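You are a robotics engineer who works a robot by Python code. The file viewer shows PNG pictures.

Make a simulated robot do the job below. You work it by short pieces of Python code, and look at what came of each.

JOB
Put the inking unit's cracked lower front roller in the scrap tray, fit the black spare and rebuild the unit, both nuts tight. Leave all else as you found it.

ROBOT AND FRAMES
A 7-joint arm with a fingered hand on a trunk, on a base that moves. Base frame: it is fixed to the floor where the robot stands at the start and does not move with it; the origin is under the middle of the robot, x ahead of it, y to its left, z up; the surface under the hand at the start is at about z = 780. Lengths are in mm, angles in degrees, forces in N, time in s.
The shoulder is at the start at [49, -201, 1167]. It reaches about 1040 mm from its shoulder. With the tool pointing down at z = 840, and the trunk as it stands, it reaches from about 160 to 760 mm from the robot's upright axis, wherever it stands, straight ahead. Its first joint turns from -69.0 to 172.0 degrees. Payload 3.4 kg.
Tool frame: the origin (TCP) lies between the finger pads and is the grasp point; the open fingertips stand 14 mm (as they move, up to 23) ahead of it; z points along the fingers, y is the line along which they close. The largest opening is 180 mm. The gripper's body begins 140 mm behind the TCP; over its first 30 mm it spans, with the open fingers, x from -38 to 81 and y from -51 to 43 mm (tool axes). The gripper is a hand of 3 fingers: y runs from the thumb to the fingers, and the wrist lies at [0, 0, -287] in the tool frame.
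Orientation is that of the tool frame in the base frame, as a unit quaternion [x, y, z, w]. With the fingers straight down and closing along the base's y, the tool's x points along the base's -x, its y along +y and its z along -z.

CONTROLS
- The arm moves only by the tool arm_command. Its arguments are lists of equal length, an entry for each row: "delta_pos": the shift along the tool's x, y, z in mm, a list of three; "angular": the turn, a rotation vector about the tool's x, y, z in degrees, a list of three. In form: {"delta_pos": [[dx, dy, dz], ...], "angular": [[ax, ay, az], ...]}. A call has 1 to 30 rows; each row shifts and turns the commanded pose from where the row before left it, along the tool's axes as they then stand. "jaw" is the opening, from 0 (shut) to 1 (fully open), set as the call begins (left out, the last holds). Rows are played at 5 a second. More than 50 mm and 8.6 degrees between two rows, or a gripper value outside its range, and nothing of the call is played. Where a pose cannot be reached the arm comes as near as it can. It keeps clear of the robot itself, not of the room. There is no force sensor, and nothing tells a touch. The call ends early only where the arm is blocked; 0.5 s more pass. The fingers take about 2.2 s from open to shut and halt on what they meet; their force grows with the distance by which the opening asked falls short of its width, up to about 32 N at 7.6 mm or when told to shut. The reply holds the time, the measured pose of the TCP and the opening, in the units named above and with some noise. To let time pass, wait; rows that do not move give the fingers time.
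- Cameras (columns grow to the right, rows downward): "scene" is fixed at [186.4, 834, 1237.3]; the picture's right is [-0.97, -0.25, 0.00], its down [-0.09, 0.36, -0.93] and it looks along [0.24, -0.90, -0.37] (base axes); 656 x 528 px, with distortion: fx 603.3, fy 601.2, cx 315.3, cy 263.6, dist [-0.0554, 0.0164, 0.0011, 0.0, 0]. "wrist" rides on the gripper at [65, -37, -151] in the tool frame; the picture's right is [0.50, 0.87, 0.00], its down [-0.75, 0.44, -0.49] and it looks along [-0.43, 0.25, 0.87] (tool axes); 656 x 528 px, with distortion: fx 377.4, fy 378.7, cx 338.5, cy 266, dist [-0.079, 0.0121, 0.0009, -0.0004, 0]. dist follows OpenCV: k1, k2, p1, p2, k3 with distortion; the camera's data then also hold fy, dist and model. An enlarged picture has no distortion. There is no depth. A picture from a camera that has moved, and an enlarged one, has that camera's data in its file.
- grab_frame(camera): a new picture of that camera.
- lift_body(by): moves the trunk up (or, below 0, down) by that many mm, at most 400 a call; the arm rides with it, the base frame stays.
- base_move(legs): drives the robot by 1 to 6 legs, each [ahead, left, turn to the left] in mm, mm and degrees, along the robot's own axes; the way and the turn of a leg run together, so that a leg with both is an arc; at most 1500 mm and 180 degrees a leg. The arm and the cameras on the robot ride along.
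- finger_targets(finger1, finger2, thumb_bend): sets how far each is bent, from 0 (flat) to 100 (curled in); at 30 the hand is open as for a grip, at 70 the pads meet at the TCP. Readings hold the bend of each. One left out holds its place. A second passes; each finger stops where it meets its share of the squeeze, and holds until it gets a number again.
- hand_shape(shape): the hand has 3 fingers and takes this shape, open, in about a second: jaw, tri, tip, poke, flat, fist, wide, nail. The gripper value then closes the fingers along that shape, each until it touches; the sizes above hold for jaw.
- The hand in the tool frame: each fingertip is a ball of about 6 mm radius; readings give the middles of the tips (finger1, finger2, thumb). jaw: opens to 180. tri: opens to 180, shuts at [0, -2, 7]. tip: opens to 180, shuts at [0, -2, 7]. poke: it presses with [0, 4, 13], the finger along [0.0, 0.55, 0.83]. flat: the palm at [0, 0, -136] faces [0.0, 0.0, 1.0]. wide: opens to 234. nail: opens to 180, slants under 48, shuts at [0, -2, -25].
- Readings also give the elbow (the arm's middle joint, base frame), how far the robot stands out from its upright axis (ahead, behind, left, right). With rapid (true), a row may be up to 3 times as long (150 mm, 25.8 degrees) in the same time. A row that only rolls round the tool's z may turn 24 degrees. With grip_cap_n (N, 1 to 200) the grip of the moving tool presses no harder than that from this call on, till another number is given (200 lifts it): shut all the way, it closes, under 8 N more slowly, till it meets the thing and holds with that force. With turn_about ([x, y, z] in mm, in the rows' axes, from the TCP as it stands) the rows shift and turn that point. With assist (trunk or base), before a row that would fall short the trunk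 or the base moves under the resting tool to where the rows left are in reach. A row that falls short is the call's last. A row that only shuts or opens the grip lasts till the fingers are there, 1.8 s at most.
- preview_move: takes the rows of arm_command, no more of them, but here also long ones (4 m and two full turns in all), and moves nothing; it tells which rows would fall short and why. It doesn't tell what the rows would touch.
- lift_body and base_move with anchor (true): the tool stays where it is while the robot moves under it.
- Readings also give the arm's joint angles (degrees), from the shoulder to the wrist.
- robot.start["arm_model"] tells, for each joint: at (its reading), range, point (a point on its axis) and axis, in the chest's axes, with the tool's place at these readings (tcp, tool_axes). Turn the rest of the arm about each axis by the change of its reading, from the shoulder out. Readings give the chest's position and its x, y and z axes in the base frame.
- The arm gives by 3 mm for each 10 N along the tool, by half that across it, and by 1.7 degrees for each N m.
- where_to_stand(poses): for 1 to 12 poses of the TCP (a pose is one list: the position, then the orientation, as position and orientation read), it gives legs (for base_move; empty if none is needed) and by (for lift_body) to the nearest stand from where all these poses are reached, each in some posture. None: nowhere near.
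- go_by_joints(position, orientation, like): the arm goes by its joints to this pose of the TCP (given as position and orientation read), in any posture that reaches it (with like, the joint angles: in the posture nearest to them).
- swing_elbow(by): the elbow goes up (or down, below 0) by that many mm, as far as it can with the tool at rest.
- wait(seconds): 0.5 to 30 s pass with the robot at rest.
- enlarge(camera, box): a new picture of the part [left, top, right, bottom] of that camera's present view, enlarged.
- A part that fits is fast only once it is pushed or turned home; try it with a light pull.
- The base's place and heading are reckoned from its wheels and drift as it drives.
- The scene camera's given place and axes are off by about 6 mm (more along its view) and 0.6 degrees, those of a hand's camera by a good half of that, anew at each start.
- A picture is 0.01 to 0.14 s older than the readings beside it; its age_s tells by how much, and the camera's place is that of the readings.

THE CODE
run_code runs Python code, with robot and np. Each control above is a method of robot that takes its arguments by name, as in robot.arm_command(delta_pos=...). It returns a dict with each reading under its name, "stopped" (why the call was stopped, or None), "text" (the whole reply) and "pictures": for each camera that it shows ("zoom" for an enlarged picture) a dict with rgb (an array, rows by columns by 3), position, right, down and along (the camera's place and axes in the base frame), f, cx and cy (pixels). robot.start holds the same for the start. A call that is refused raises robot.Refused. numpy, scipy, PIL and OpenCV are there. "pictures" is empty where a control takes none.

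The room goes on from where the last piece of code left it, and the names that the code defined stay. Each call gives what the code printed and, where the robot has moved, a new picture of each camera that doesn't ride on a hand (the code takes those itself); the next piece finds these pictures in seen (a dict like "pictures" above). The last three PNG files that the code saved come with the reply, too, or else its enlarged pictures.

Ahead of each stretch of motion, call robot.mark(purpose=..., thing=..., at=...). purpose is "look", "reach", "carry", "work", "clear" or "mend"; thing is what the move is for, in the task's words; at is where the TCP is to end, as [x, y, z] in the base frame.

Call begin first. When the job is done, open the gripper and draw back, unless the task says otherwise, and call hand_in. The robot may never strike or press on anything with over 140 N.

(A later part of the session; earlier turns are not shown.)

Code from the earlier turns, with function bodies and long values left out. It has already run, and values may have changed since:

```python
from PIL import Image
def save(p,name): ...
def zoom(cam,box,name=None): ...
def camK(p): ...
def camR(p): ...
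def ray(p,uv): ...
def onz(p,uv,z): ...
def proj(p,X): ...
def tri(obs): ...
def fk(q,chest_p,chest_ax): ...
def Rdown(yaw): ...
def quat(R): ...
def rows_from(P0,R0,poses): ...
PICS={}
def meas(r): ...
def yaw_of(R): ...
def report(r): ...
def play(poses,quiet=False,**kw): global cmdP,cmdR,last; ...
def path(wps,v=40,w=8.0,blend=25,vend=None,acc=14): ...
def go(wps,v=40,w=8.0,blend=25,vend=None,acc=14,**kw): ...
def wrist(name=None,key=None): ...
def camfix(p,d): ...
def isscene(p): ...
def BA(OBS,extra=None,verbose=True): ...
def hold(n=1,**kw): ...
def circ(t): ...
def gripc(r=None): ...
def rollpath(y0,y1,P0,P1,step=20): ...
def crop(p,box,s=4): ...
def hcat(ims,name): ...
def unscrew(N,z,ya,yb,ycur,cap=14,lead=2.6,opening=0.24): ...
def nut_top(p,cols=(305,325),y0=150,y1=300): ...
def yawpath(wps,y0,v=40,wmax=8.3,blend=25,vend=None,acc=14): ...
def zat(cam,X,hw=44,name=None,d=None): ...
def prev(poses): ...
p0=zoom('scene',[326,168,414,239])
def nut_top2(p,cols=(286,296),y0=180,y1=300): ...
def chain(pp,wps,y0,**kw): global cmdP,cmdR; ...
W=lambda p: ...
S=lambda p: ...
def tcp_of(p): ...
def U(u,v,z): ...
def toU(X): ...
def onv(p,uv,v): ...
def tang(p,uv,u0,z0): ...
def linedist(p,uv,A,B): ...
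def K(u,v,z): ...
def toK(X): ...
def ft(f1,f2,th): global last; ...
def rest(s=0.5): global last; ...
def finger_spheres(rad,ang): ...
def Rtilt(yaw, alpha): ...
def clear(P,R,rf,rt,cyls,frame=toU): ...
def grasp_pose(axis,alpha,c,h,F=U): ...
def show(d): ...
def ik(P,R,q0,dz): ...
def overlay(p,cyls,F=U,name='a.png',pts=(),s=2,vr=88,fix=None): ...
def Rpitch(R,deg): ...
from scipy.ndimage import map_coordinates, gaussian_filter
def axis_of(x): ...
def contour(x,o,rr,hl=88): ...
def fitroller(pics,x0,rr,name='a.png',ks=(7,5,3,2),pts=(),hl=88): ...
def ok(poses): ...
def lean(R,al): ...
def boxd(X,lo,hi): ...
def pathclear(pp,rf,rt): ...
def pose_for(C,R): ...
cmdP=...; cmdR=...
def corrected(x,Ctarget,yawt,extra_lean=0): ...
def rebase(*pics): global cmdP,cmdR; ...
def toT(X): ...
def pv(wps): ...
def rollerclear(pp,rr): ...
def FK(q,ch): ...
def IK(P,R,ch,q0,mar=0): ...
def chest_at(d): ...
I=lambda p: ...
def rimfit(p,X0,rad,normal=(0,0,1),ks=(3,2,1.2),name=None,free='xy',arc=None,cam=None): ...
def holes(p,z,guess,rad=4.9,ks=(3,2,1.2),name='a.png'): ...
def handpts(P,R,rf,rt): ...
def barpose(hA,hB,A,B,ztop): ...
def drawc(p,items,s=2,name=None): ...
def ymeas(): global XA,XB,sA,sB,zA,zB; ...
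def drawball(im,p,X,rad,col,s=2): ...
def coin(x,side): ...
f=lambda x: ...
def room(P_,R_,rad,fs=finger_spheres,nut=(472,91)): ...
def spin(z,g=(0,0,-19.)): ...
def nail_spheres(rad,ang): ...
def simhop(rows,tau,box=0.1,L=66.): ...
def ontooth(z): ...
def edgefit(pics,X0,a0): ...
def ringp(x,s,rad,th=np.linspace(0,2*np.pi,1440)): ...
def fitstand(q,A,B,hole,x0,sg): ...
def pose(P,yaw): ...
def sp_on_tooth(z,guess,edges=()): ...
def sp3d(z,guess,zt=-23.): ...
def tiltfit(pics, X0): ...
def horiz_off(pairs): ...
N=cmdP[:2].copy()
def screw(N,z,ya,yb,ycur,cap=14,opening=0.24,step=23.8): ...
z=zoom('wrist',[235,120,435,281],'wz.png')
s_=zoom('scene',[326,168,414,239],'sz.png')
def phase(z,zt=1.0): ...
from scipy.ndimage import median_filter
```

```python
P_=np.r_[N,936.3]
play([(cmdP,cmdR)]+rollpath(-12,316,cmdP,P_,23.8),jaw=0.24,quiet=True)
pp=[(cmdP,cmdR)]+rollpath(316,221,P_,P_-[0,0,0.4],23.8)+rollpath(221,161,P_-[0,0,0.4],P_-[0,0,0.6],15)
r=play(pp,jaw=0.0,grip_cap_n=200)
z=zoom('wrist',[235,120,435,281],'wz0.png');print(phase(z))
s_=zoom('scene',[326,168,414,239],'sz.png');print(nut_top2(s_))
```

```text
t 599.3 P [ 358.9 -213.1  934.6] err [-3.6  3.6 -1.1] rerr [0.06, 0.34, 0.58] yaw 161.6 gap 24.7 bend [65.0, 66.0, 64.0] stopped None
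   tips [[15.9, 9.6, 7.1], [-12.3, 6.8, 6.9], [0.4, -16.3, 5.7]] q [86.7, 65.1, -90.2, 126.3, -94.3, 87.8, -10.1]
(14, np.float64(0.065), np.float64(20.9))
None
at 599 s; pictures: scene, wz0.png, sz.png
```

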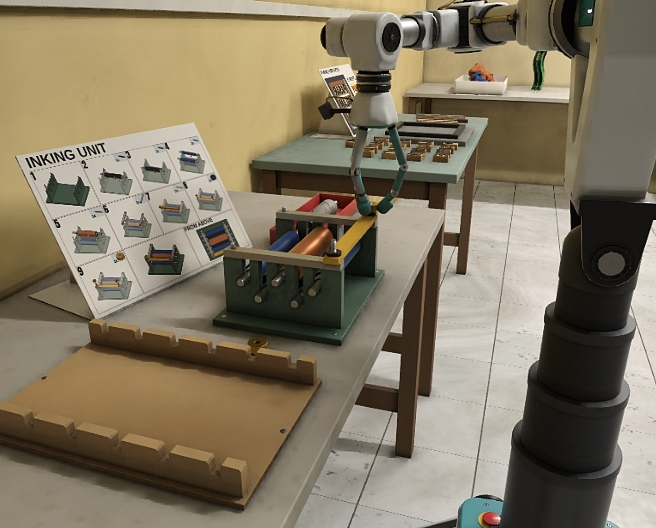

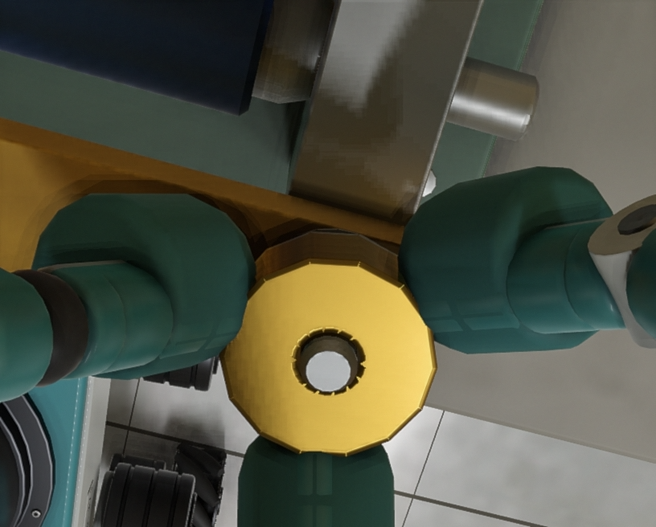

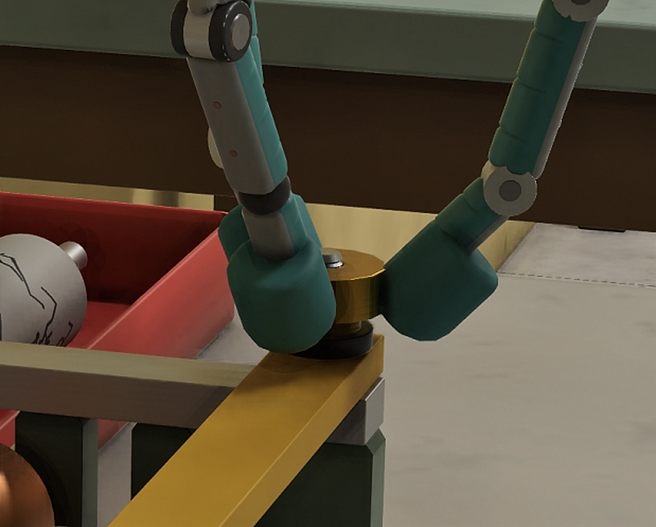

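```python
r=play(rollpath(161,125,cmdP,cmdP-[0,0,0.1],12))
z=zoom('wrist',[235,120,435,281],'wz0.png');print(phase(z),'if followed',(20.9-36)%(360/14))
s_=zoom('scene',[326,168,414,239],'sz.png');print(nut_top2(s_))
```

```text
t 600.4 P [ 360.8 -211.9  935.2] err [-1.7  4.8 -0.4] rerr [0.31, 0.1, 0.84] yaw 125.8 gap 24.6 bend [64.0, 67.0, 65.0] stopped None
   tips [[17.6, 9.3, 6.6], [-12.7, 8.5, 6.8], [0.4, -16.3, 5.7]] q [85.0, 65.2, -88.2, 126.5, -94.7, 88.2, 25.5]
(14, np.float64(0.06), np.float64(15.6)) if followed 10.614285714285714
253
at 600 s; pictures: scene, wz0.png, sz.png
```

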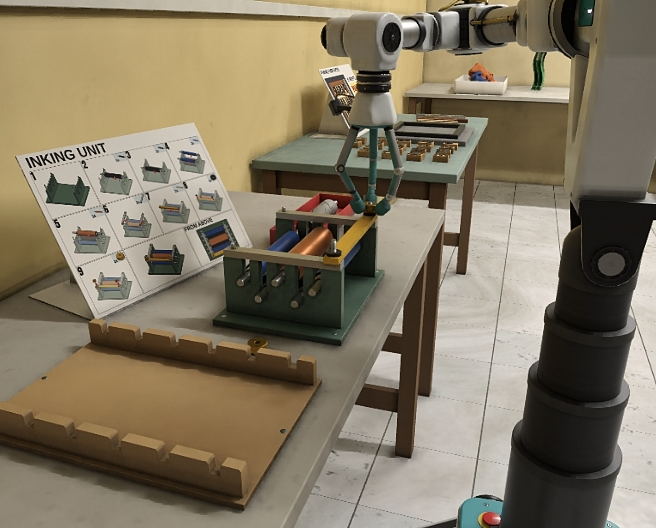

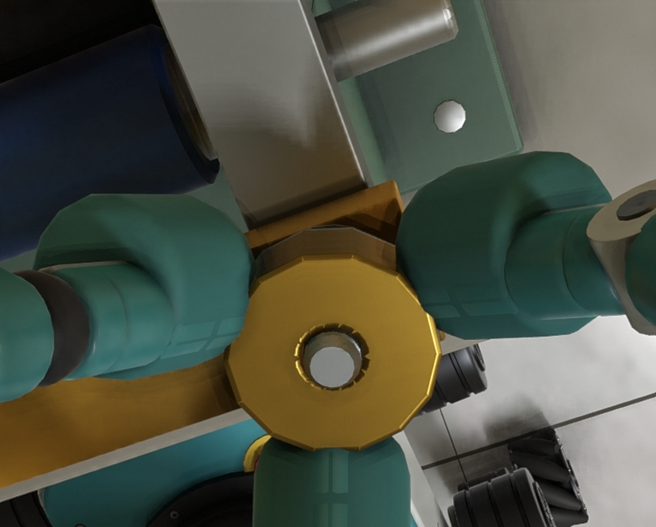

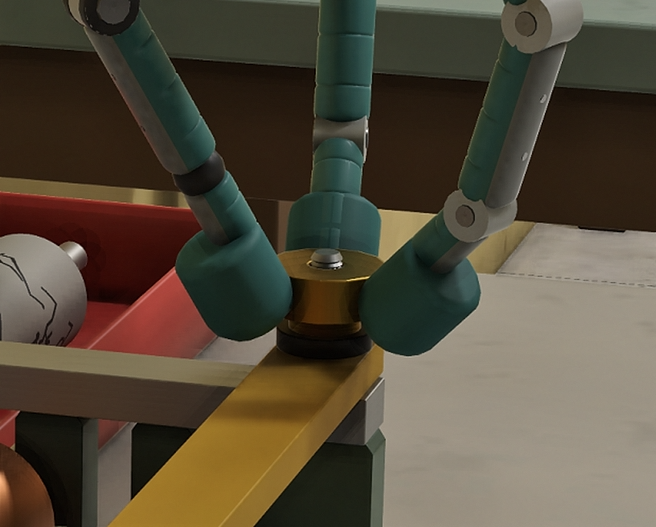

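```python
r=play(rollpath(125,107,cmdP,cmdP,9))
z=zoom('wrist',[235,120,435,281],'wz0.png');print(phase(z),'if followed',(15.6-18)%(360/14))
s_=zoom('scene',[326,168,414,239],'sz.png');print(nut_top2(s_))
```

```text
t 601.4 P [ 361.3 -212.3  934.2] err [-1.2  4.4 -1.4] rerr [0.32, 0.05, 0.57] yaw 107.6 gap 25.2 bend [64.0, 66.0, 65.0] stopped None
   tips [[17.1, 9.1, 6.6], [-12.7, 8.5, 6.8], [0.4, -16.3, 5.7]] q [85.8, 65.4, -89.2, 126.2, -94.5, 87.6, 43.3]
(14, np.float64(0.069), np.float64(23.0)) if followed 23.314285714285717
253
at 601 s; pictures: scene, wz0.png, sz.png
```

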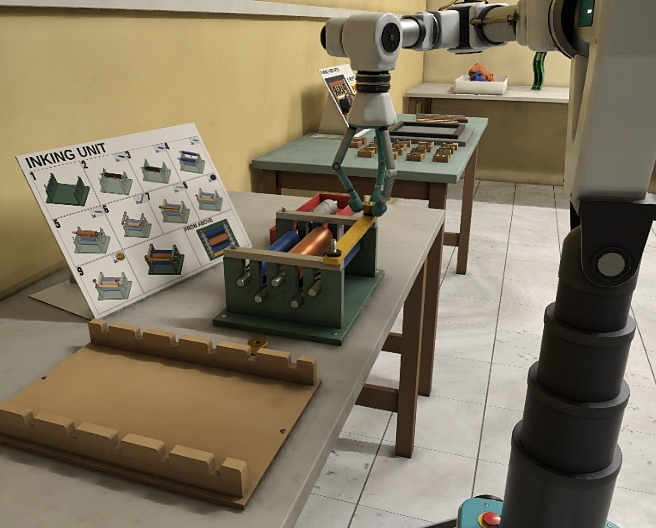

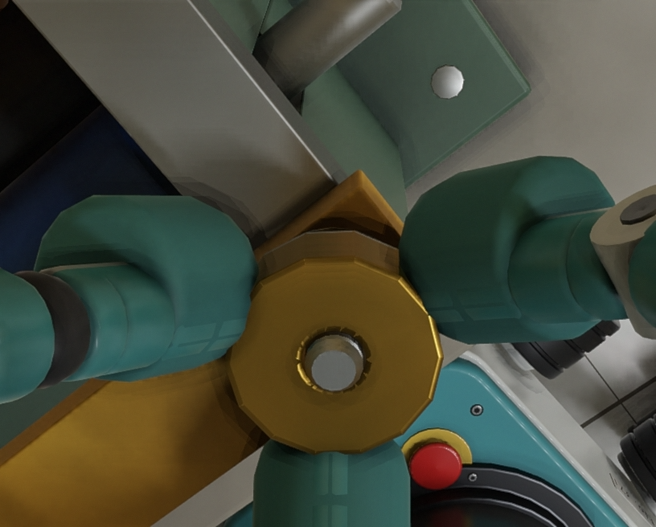

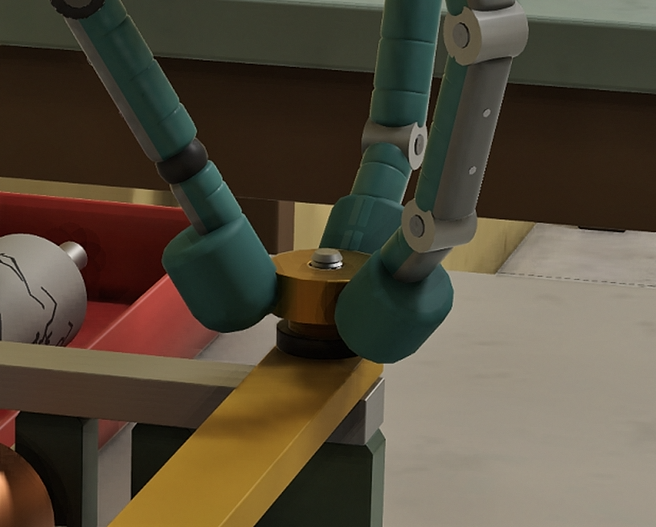

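```python
cands=[]
for k,v in list(globals().items())+[('PICS:'+str(k),v) for k,v in PICS.items()]:
    if isinstance(v,dict) and 'rgb' in v and 'f' in v:
        if isscene(v) and v['f']>2000:
            uv=proj(S(v),np.array([[361,-214.7,934.8],[376.3,4.6,934.8]]))
            cands.append((k,round(v['f']),np.round(uv).tolist()))
for c in cands: print(c)
```

```text
('zf', 2387, [[1004.0, 622.0], [862.0, 773.0]])
('zf2', 3558, [[917.0, 680.0], [705.0, 905.0]])
('st', 6449, [[3217.0, -1010.0], [2832.0, -602.0]])
('z2s', 2875, [[493.0, 162.0], [321.0, 344.0]])
('z3s', 4463, [[591.0, -10.0], [325.0, 272.0]])
('z4s', 4463, [[591.0, -10.0], [325.0, 272.0]])
('z5s', 4463, [[591.0, -10.0], [325.0, 272.0]])
('z6s', 4463, [[591.0, -10.0], [325.0, 272.0]])
('z7s', 4463, [[591.0, -10.0], [325.0, 272.0]])
('zr1', 2995, [[1449.0, -443.0], [1270.0, -254.0]])
('zr2', 3030, [[855.0, -576.0], [674.0, -385.0]])
('zr3', 2779, [[1115.0, -953.0], [949.0, -777.0]])
('p1', 4446, [[1144.0, -735.0], [879.0, -454.0]])
('p2', 4446, [[1144.0, -735.0], [879.0, -454.0]])
('p0', 4446, [[324.0, 266.0], [59.0, 547.0]])
('pn', 4446, [[1144.0, -735.0], [879.0, -454.0]])
('p3', 4446, [[1144.0, -735.0], [879.0, -454.0]])
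('sp1_scene', 4446, [[1144.0, -735.0], [879.0, -454.0]])
('zs1', 3593, [[892.0, -276.0], [678.0, -49.0]])
('gl3s', 2322, [[635.0, 54.0], [496.0, 201.0]])
('zt0', 3590, [[641.0, 173.0], [427.0, 399.0]])
('zs', 5429, [[2084.0, -780.0], [1760.0, -437.0]])
('z3', 6588, [[619.0, 107.0], [226.0, 523.0]])
('sA', 7522, [[335.0, 136.0], [-114.0, 611.0]])
('sB', 7538, [[785.0, -367.0], [335.0, 109.0]])
('z5', 8990, [[2381.0, -1762.0], [1844.0, -1194.0]])
('z5b', 8990, [[2381.0, -1762.0], [1844.0, -1194.0]])
('s_', 4446, [[324.0, 266.0], [59.0, 547.0]])
('za', 6458, [[2810.0, -1779.0], [2425.0, -1371.0]])
('zb', 6458, [[2810.0, -1779.0], [2425.0, -1371.0]])
('s1', 6578, [[181.0, -243.0], [-212.0, 173.0]])
at 601 s; pictures: none, as the robot has not moved
```

```python
box=(255,225,400,370)
br=lambda p_:Image.fromarray(np.clip(np.asarray(p_['rgb']).astype(float)*1.6,0,255).astype(np.uint8)).crop(box).resize((725,725),Image.BICUBIC)
hcat([br(p0),br(s_)],'c.png');print(nut_top2(p0),nut_top2(s_))
```

```text
252 253
at 601 s; pictures: c.png
```

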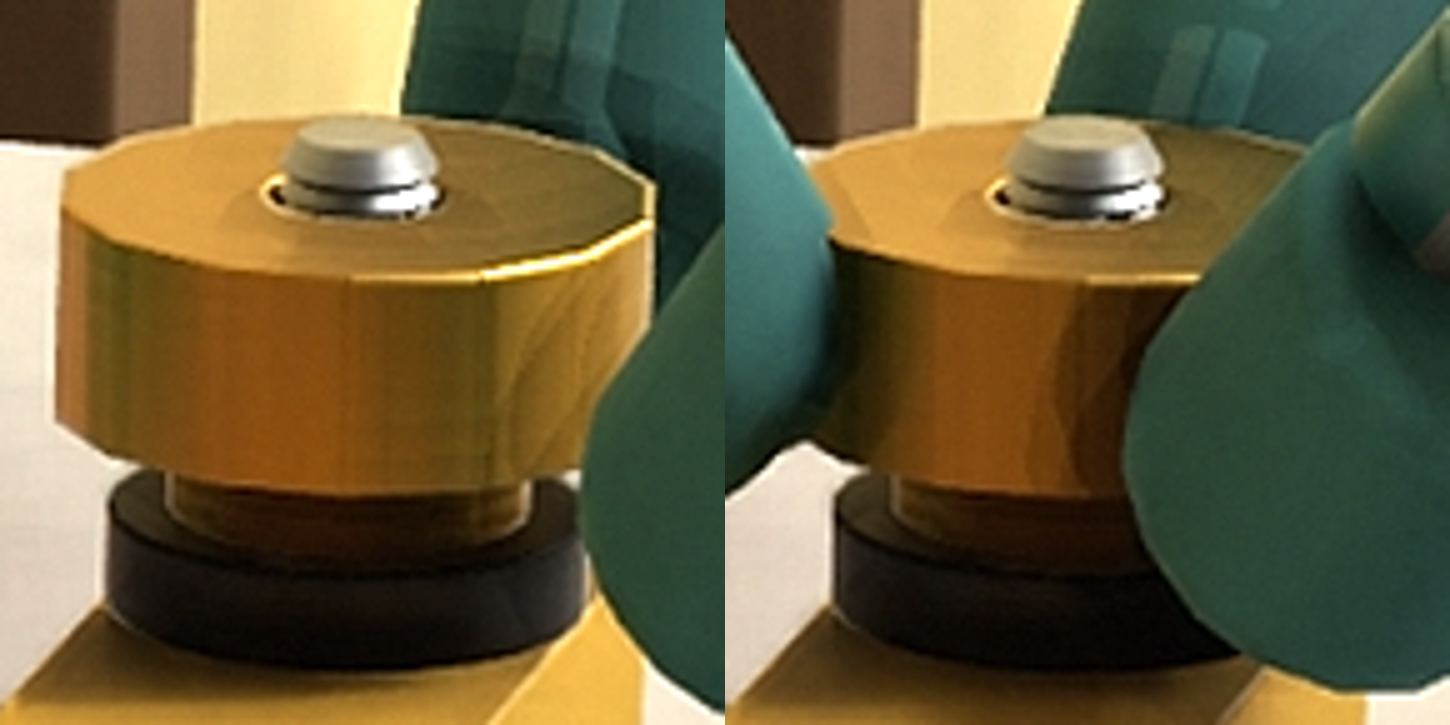

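```python
def edge_y(p_,x0,x1,y0,y1,sign):
    a=np.asarray(p_['rgb']).astype(float)[y0:y1,x0:x1,:].mean(1).sum(1);g=sign*np.gradient(a);j=g[1:-1].argmax()+1
    return round(y0+j+0.5*(g[j-1]-g[j+1])/(g[j-1]-2*g[j]+g[j+1]),2)
def nh(p_): return edge_y(p_,312,326,276,288,-1),edge_y(p_,312,326,318,329,-1),edge_y(p_,312,326,335,345,-1),edge_y(p_,312,326,353,364,1)
print('orig',nh(p0),'now',nh(s_))
r=play(rollpath(107,62,cmdP,cmdP,15))
z=zoom('wrist',[235,120,435,281],'wz0.png');print(phase(z),'if followed',(23.0-45)%(360/14))
s_=zoom('scene',[326,168,414,239],'sz.png');print(nut_top2(s_),nh(s_))
```

```text
orig (np.float64(279.84), np.float64(323.25), np.float64(338.69), np.float64(358.98)) now (np.float64(280.16), np.float64(323.74), np.float64(338.97), np.float64(359.03))
t 602.5 P [ 364.9 -210.1  936.6] err [2.4 6.6 1. ] rerr [0.37, -0.18, 0.83] yaw 62.8 gap 25.2 bend [63.0, 68.0, 65.0] stopped None
   tips [[22.2, 5.4, 7.0], [-6.9, 13.0, 6.3], [-0.3, -15.0, 5.0]] q [86.3, 65.3, -89.2, 126.3, -94.5, 87.7, 88.3]
(13, np.float64(0.021), np.float64(20.6)) if followed 3.7142857142857153
None (np.float64(282.1), np.float64(311.0), np.float64(332.0), np.float64(355.18))
at 602 s; pictures: scene, wz0.png, sz.png
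```

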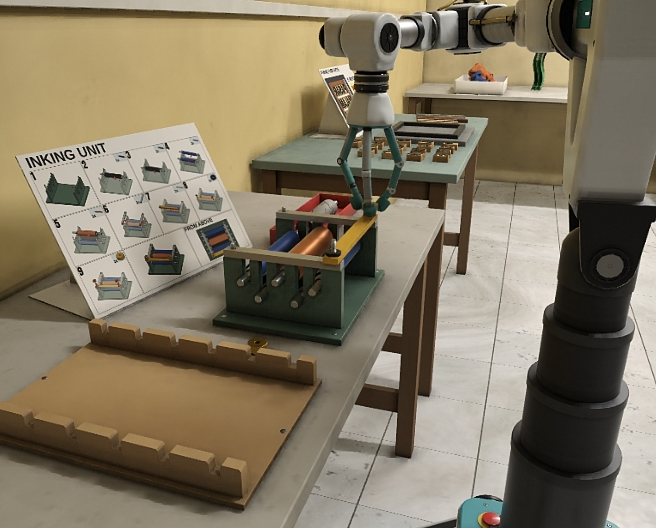

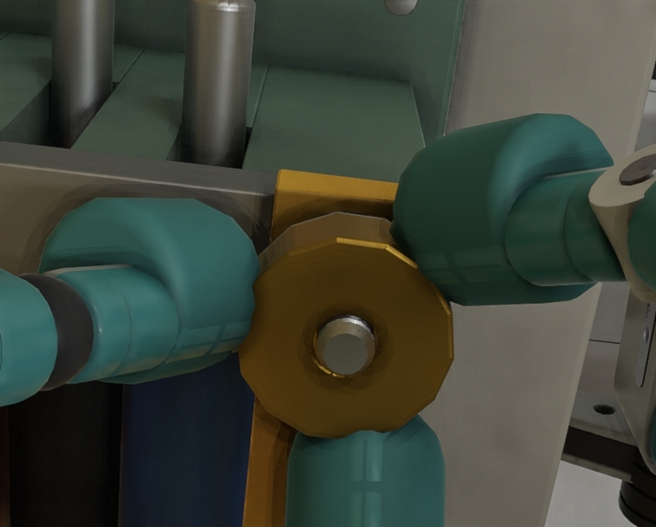

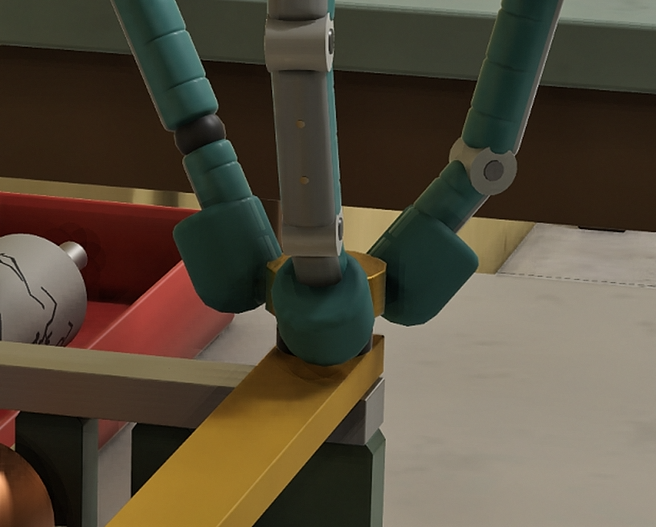

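```python
def phase(z,zt=1.0,px=None):
    P,R=tcp_of(z);q=W(z);X0=P+R@np.array([0,0,zt]) if px is None else onz(q,px,P[2]-zt);X,dr,res=rimfit(z,X0,15.,ks=(3,1.5,1) if px is None else (1.5,1))
    im=gaussian_filter(np.sqrt(np.asarray(z['rgb']).astype(float)),(0.8,0.8,0))
    th=np.radians(np.arange(0,360,1.));D=np.c_[np.cos(th),np.sin(th),0*th];s=np.linspace(13.6,15.6,61)
    uv=proj(q,(X+D[:,None,:]*s[None,:,None]).reshape(-1,3)).reshape(360,61,2)
    A=np.stack([map_coordinates(im[:,:,c],[uv[...,1],uv[...,0]],order=1,mode='nearest') for c in range(3)],-1)
    g=np.linalg.norm(np.gradient(A,axis=1),axis=-1);rr=s[g.argmax(1)];rr=np.clip(rr-median_filter(rr,27,mode='wrap'),-0.3,0.3)
    c={n:(rr*np.exp(1j*n*th)).mean() for n in (12,13,14,15,16)}
    n=max(c,key=lambda k:abs(c[k]));return n,round(abs(c[n]),3),round(np.degrees(np.angle(c[14]))/14%(360/14),1)
print(phase(z,px=(346,340)))
r=play([(cmdP+[0,0,3.0],cmdR)])
sp_=zoom('scene',[326,168,414,239],'sz0.png')
robot.mark(purpose='clear',thing='far nut',at=[361.0,-214.7,975.0])
r=hold(1,jaw=0.24)
z=zoom('wrist',[235,120,435,281],'wz.png');print(phase(z,zt=3.5))
s_=zoom('scene',[326,168,414,239],'sz.png');print(nut_top2(s_))
```

```text
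(14, np.float64(0.048), np.float64(18.7))
t 603.3 P [ 364.7 -212.9  935.7] err [ 2.2  3.8 -2.9] rerr [0.31, -0.08, 0.93] yaw 62.9 gap 25.2 bend [64.0, 67.0, 65.0] stopped None
   tips [[18.9, 8.8, 6.8], [-9.9, 9.5, 7.5], [0.4, -15.0, 6.3]] q [86.3, 65.5, -89.1, 126.4, -94.3, 87.8, 88.0]
t 604.8 P [ 363.4 -216.8  939.6] err [ 0.9 -0.1  1. ] rerr [-0.04, -0.16, 0.16] yaw 62.2 gap 43.7 bend [60.0, 60.0, 60.0] stopped None
   tips [[23.3, 14.2, 7.3], [-24.4, 13.9, 7.4], [0.1, -28.0, 6.5]] q [86.7, 65.3, -88.9, 126.3, -94.0, 88.7, 88.9]
(14, np.float64(0.059), np.float64(12.2))
None
at 605 s; pictures: scene, sz0.png, wz.png, sz.png
```

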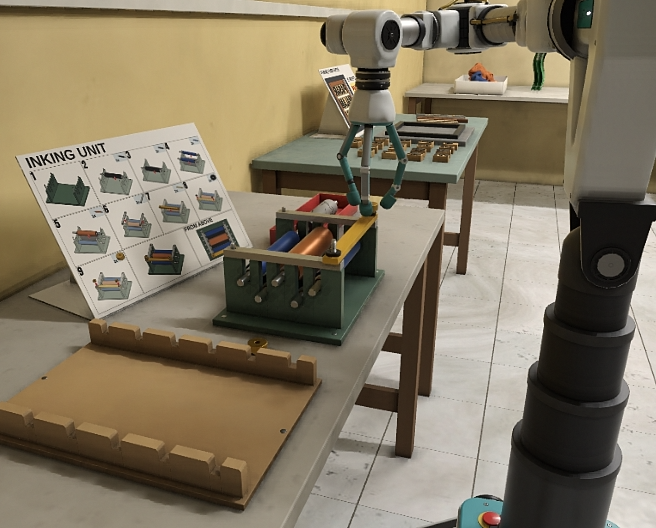

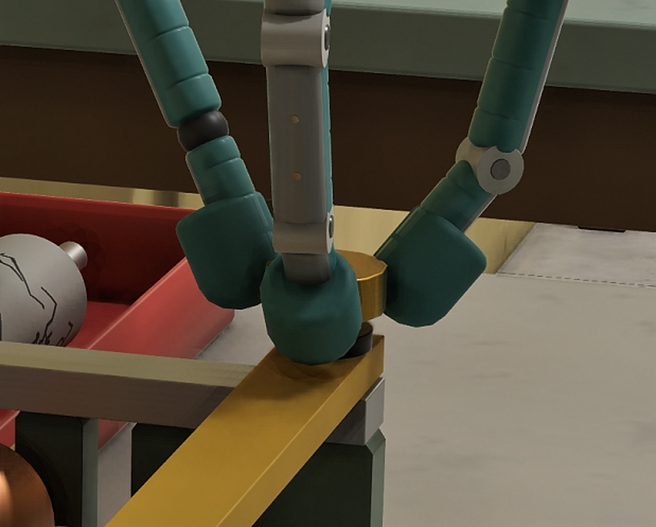

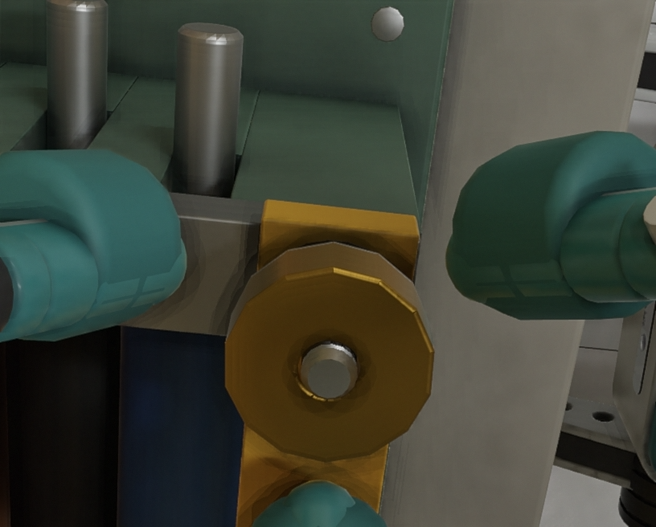

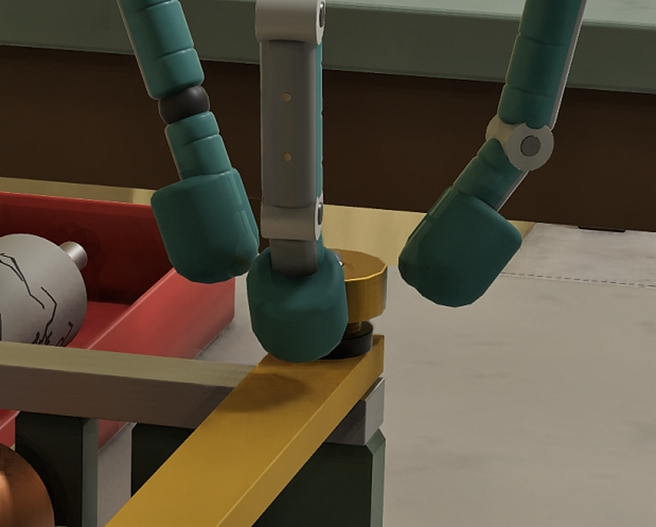

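```python
robot.mark(purpose='work',thing='far nut',at=[361.0,-214.7,936.5])
P_=np.r_[N+np.array([-0.8,0.3]),936.3]
r=play([(P_,cmdR)],quiet=True)
r=play([(cmdP,cmdR)]+rollpath(62,22,P_,P_,13.4),jaw=0.0,grip_cap_n=200)
z=zoom('wrist',[235,120,435,281],'wz0.png');print(phase(z),'if followed',(12.2-40)%(360/14))
s_=zoom('scene',[326,168,414,239],'sz.png');print(nut_top2(s_))
```

```text
t 607.7 P [ 367.7 -214.6  936.4] err [6.  1.8 0.1] rerr [-0.16, -0.38, 0.49] yaw 22.5 gap 23.1 bend [67.0, 68.0, 65.0] stopped None
   tips [[19.3, -5.5, 4.8], [-3.0, 17.3, 4.6], [0.8, -13.1, 4.6]] q [84.7, 64.9, -86.8, 126.3, -95.1, 89.3, 128.8]
(14, np.float64(0.068), np.float64(7.8)) if followed 23.62857142857143
None
at 608 s; pictures: scene, wz0.png, sz.png
```

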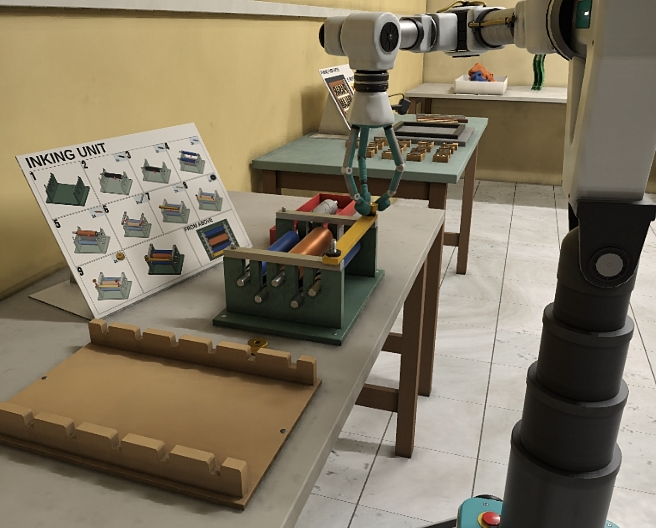

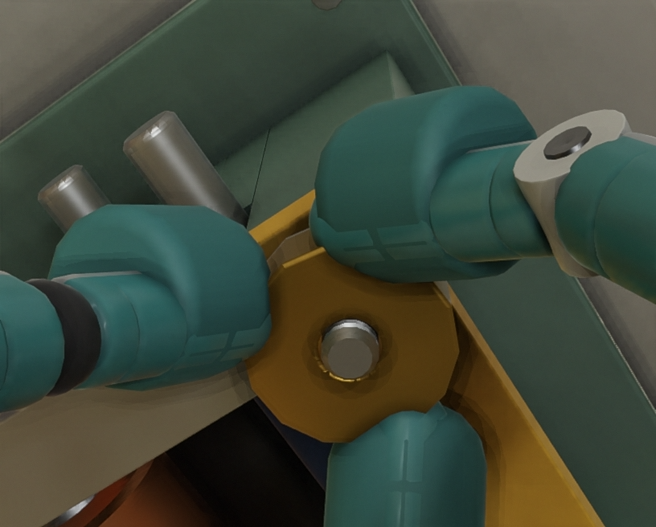

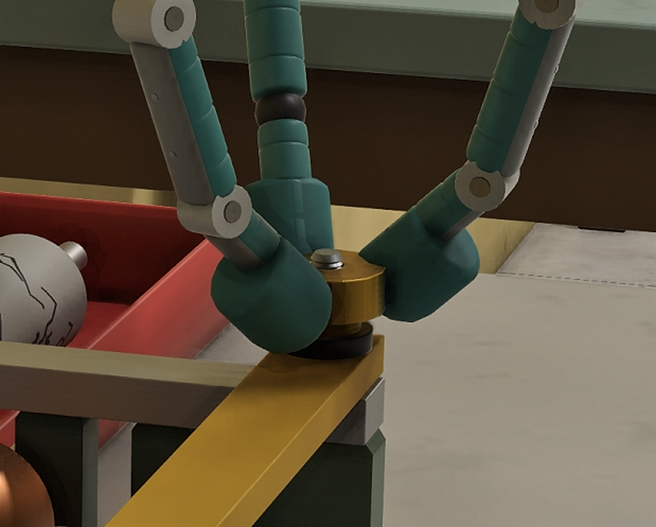

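```python
robot.mark(purpose='clear',thing='far nut',at=[361.0,-214.7,975.0])
r=hold(1,jaw=0.24)
z=zoom('wrist',[235,120,435,281],'wz0.png');print(phase(z,zt=1.5))
s_=zoom('scene',[326,168,414,239],'sz.png');print(nut_top2(s_))
sn=zat('scene',np.array([472,91,796.]),30,'sn.png')
for yw in (251,256,261,266,271):
    print(yw,[room(np.array([472,91,zz]),Rdown(yw),rad,nut=(0,0)) for zz,rad in ((797,27),(797,17.5),(830,27),(870,27))])
```

```text
t 609.1 P [ 361.1 -216.2  939.8] err [-0.6  0.2  3.5] rerr [-0.22, -0.04, 0.49] yaw 22.5 gap 42.9 bend [61.0, 61.0, 60.0] stopped None
   tips [[24.1, 13.3, 7.5], [-23.7, 15.2, 6.8], [-0.3, -27.8, 6.3]] q [84.7, 65.1, -86.8, 126.5, -94.7, 89.5, 128.9]
(14, np.float64(0.07), np.float64(12.2))
None
251 [{'plate': 8.6, 'base': 4.8, 'shaft': 1.3}, {'base': 13.1, 'shaft': 5.0}, {'plate': 8.6, 'shaft': 7.0}, {'shaft': 12.9}]
256 [{'plate': 10.4, 'base': 5.7, 'shaft': 0.1, 'rail': 13.4}, {'base': 13.9, 'shaft': 6.3}, {'plate': 10.4, 'shaft': 10.7}, {}]
261 [{'plate': 12.6, 'base': 6.9, 'shaft': 1.2, 'rail': 10.6}, {'base': 14.8, 'shaft': 7.4}, {'plate': 12.6, 'shaft': 11.1}, {}]
266 [{'base': 8.5, 'shaft': 3.5, 'rail': 8.1}, {'shaft': 9.1, 'rail': 13.3}, {'shaft': 12.5}, {}]
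271 [{'base': 10.4, 'shaft': 6.1, 'rail': 6.0}, {'shaft': 11.7, 'rail': 11.5}, {'shaft': 14.7, 'rail': 14.1}, {}]
at 609 s; pictures: scene, wz0.png, sz.png, sn.png
```

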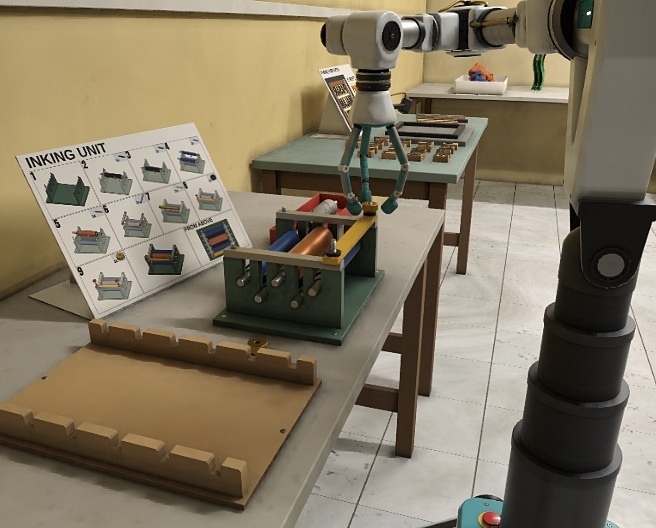

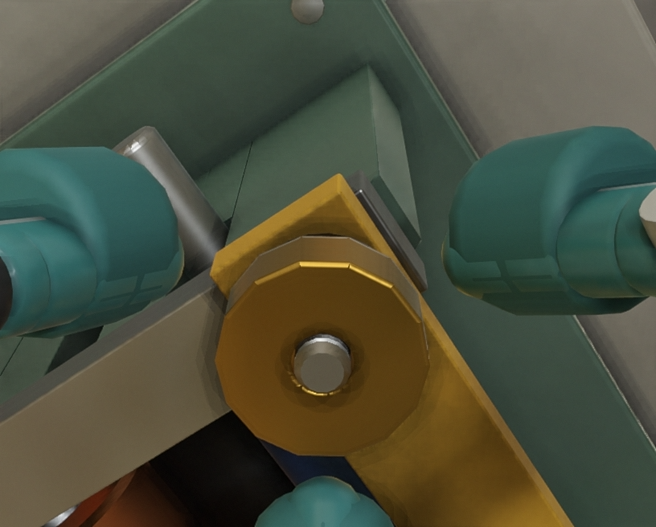

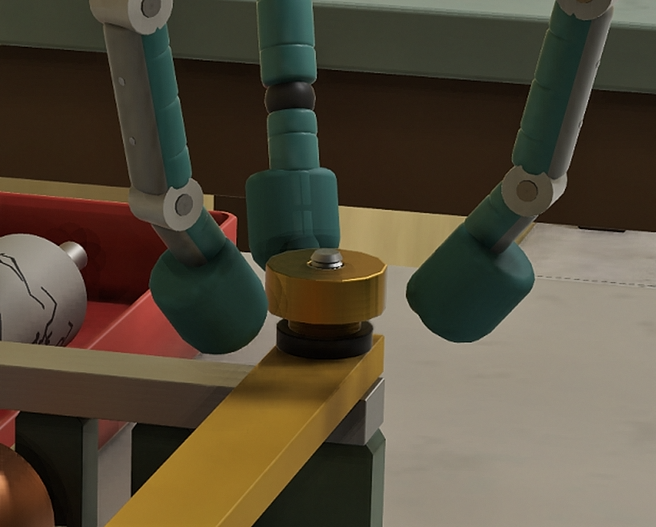

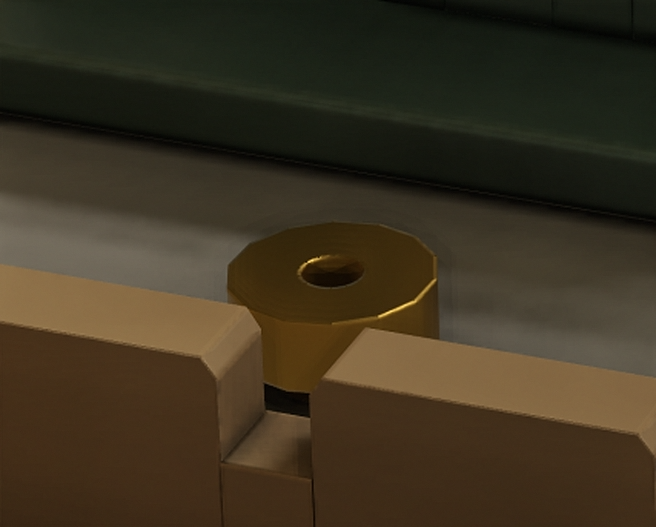

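```python
NN=onz(S(sn),(331,271),796.3);print(NN,nh(s_),nh(p0))
robot.mark(purpose='reach',thing='near nut',at=[round(NN[0],1),round(NN[1],1),797.5])
pp=rollpath(22,164,cmdP,cmdP+[0,0,3],23.8)
pp=chain(pp,[(364,-210,972,178),(425,-40,975,224),(472,86,945,260),(473.0,89.0,900,269),(473.0,89.0,826,269)],164,v=40,wmax=8.4,blend=22,acc=26,vend=10)
assert ok(pp);print(len(pp),pathclear(pp[7:],26,26))
print(min(min(room(P_,R_,26,nut=(0,0)).values() or [15]) for P_,R_ in pp[-9:]))
r=play(pp+[pp[-1]],jaw=0.22)
z=zoom('wrist',[235,130,435,291],'wz.png')
s_=zat('scene',np.array([472,85,825]),60,'sz.png')
```

```text
[470.6  93.5 796.3] (np.float64(280.8), np.float64(323.6), np.float64(338.85), np.float64(359.13)) (np.float64(279.84), np.float64(323.25), np.float64(338.69), np.float64(358.98))
22 (np.float64(12.9), 'stud2', 0)
10.9
t 614.0 P [471.6  91.6 826.3] err [-1.4  2.6  0.3] rerr [0.0, 0.16, 0.35] yaw -90.6 gap 40.2 bend [61.0, 61.0, 61.0] stopped None
   tips [[22.4, 12.7, 7.0], [-22.3, 12.2, 7.0], [-0.5, -26.1, 7.4]] q [80.5, 12.4, -96.2, 84.7, -100.4, 80.5, -105.5]
at 614 s; pictures: scene, wz.png, sz.png
```

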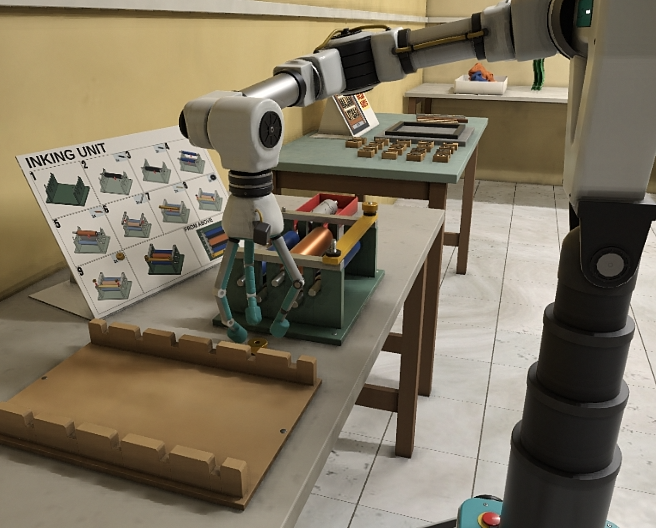

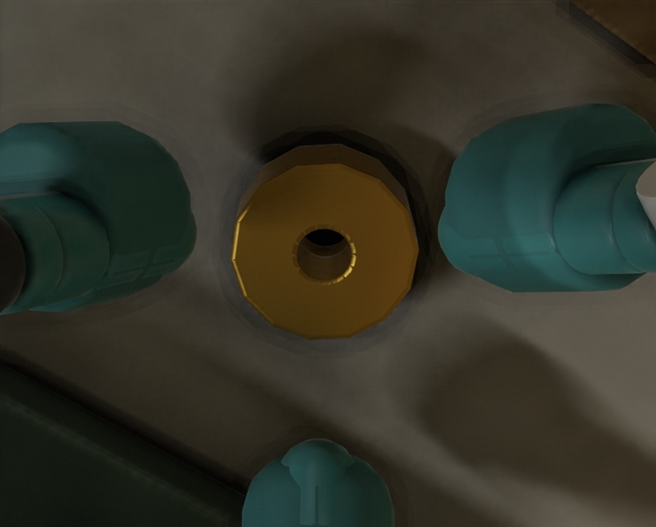

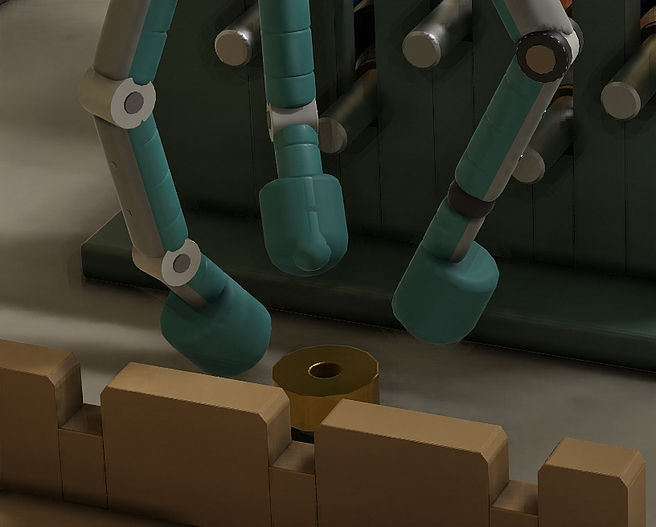

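```python
R_=Rdown(269)
P,R=tcp_of(z);Xn,dr,res=rimfit(z,onz(W(z),(325,251),796.0),15.,ks=(1.5,1));print(P,Xn,dr,Xn-P)
d=Xn-P;d[2]=0;print(room(np.r_[Xn[:2],797],R_,26,nut=(0,0)))
assert np.linalg.norm(d)<4
B=cmdP+d;B[2]=810;C=np.r_[B[:2],796.8]
pp=path([(B,R_),(C,R_)],v=11,acc=8,vend=4,blend=3);assert ok(pp)
r=play(pp+[pp[-1]])
z=zoom('wrist',[235,140,435,301],'wz0.png');P,R=tcp_of(z);Xn,dr,res=rimfit(z,P+R@np.array([0,0,1.5]),15.,ks=(4,2,1));o=R.T@(Xn-P);print(P,o,dr)
assert np.hypot(o[0],o[1])<3
r=hold(2,jaw=0,grip_cap_n=14)
T=np.array(r['fingertips']);print(np.hypot(T[:,0],T[:,1]))
z=zoom('wrist',[235,140,435,301],'wz.png')
s_=zat('scene',np.array([472,85,810]),44,'sz.png')
```

```text
[471.   90.9 827.1] [471.4  91.9 796. ] -0.30810860763325665 [  0.4   1.  -31.1]
{'base': 11.1, 'shaft': 6.6, 'rail': 6.5}
t 615.4 P [472.6  90.7 796.9] err [-0.8  0.7  0.1] rerr [0.16, -0.0, 0.35] yaw -90.6 gap 40.2 bend [61.0, 61.0, 61.0] stopped None
   tips [[22.4, 12.7, 7.0], [-22.3, 12.2, 7.0], [-0.5, -26.1, 7.4]] q [78.3, 11.7, -97.5, 82.5, -102.1, 78.4, -106.3]
[472.1  92.4 799.7] [ 0.4 -1.1  1.5] -0.39995573762935016
t 616.9 P [472.7  90.6 796.8] err [-0.7  0.6  0. ] rerr [0.16, -0.0, 0.19] yaw -90.8 gap 25.9 bend [65.0, 65.0, 65.0] stopped None
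   tips [[14.5, 10.3, 7.3], [-16.1, 10.3, 6.4], [0.0, -15.9, 5.5]] q [78.3, 11.7, -97.5, 82.5, -102.1, 78.4, -106.3]
[17.8 19.1 15.9]
at 617 s; pictures: scene, wz0.png, wz.png, sz.png
```

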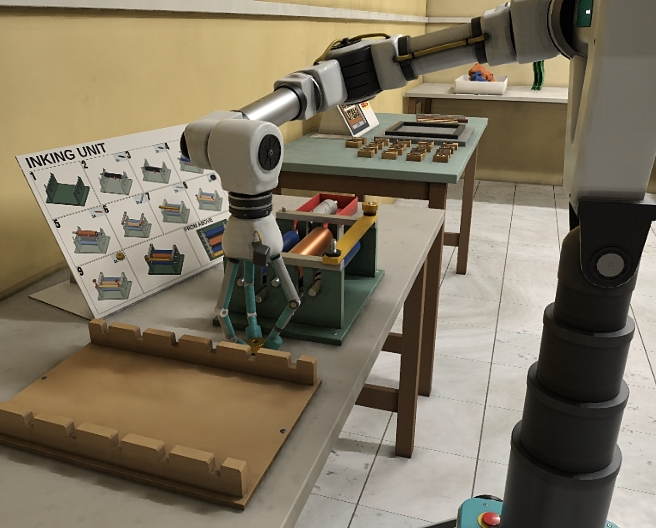

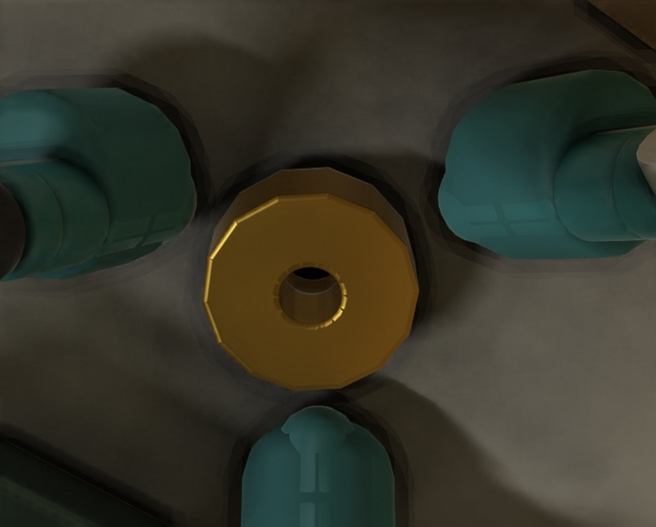

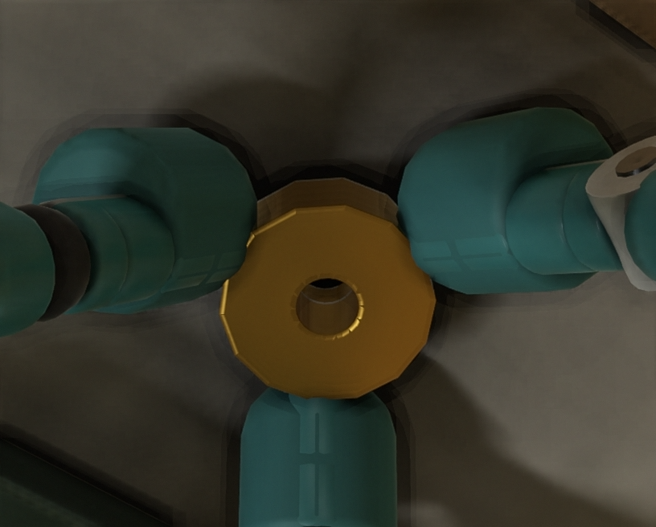

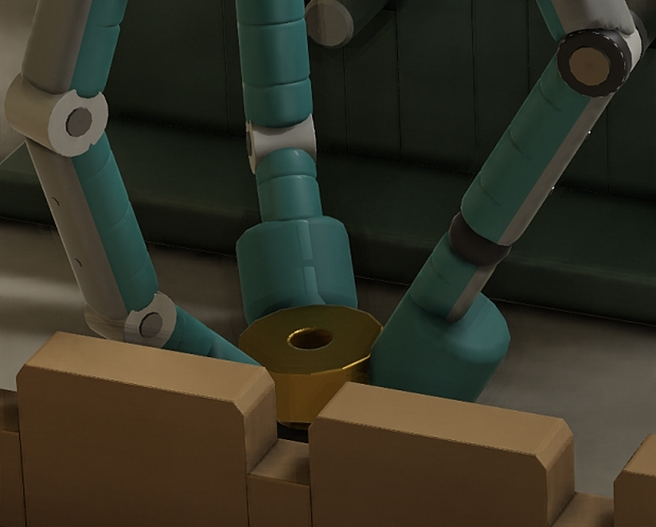

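```python
robot.mark(purpose='carry',thing='near nut',at=[376.3,4.6,944.0])
pp=yawpath([(473.4,91,870,270),(462,84,945,295),(410,36,984,326),(377.3,2.8,975,341)],269,v=38,wmax=8.3,blend=22,acc=14)
assert ok(pp);print(len(pp),pathclear(pp,18,18),min(min(room(P_,R_,18,nut=(0,0)).values() or [15]) for P_,R_ in pp[:8]))
r=play(pp+[pp[-1]])
z=zoom('wrist',[235,120,435,281],'wz.png')
s_=zat('scene',np.array([376.3,4.6,950]),36,'sz.png')
```

```text
13 (np.float64(20.5), 'stud1', 10) 12.4
t 620.1 P [374.6   2.3 976.4] err [-2.7 -0.5  1.4] rerr [0.11, -0.02, 0.36] yaw -18.6 gap 24.9 bend [64.0, 65.0, 65.0] stopped None
   tips [[16.5, 9.8, 6.5], [-16.2, 9.1, 6.7], [0.0, -15.9, 5.5]] q [91.6, 27.7, -89.0, 114.2, -89.8, 91.0, -164.8]
at 620 s; pictures: scene, wz.png, sz.png
```

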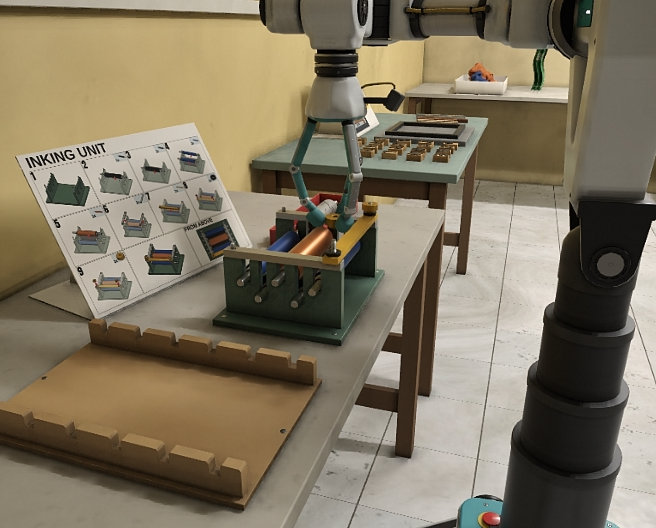

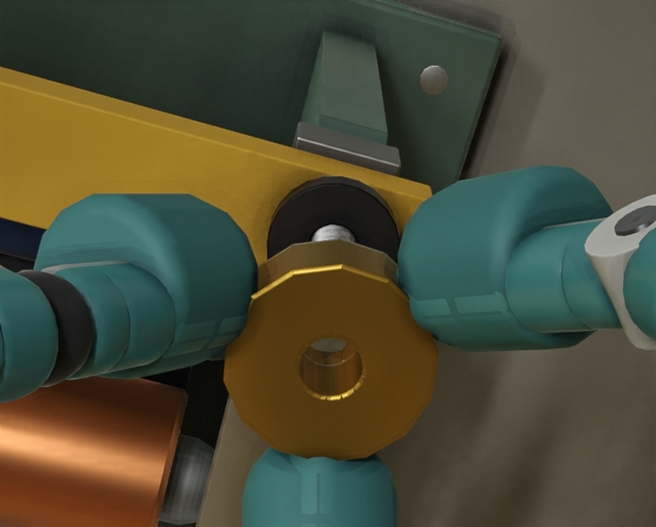

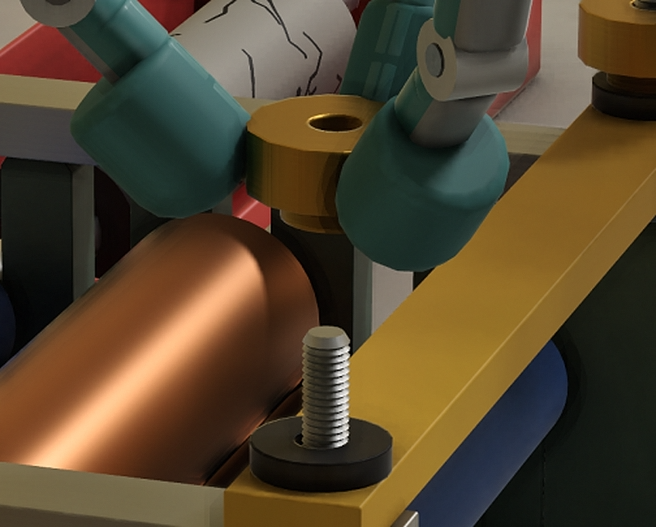

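```python
R_=Rdown(341)
P,R=tcp_of(z);q=S(s_);qw=W(z)
Xn,dr,res=rimfit(z,onz(qw,(331,365),P[2]-2),15.,ks=(1.5,1));print(P,Xn,R.T@(Xn-P),dr,proj(qw,Xn))
Xh,e=tri([(q,(335,122)),(qw,(331,369))]);print(Xh,e)
d,A,b=horiz_off([(q,(335,122),Xh[2],(326,333),937.7),(qw,(331,369),Xh[2],(333,243),918.3)]);print(d,A,b)
print(onz(qw,(333,243),918.3))
assert np.linalg.norm(d)<4
B=cmdP+np.r_[d,0];B[2]=958.5
pp=path([(B,R_)],v=9,acc=8,vend=4);assert ok(pp)
r=play(pp+[pp[-1]])
z=zoom('wrist',[235,120,435,281],'wz.png')
s_=zat('scene',np.array([376.3,4.6,940]),30,'sz.png')
```

```text
[375.3   1.7 975.7] [375.4   3.4 973.7] [0.4 1.7 2. ] -0.35471933022071944 [[329.2 369.1]]
[375.2   3.6 974.3] [0.12127412723241295, 0.12127412723240656]
[0.9 0.5] [[ 1.   0.2]
 [-0.2  1. ]] [1.  0.3]
[375.7   4.1 918.3]
t 621.7 P [376.8   3.4 958.7] err [-1.4  0.1  0.2] rerr [0.11, -0.02, 0.36] yaw -18.6 gap 24.9 bend [64.0, 65.0, 65.0] stopped None
   tips [[16.5, 9.8, 6.5], [-14.6, 9.4, 6.0], [0.0, -15.9, 5.5]] q [90.3, 27.5, -90.0, 114.0, -91.6, 90.0, -164.7]
at 622 s; pictures: scene, wz.png, sz.png
```

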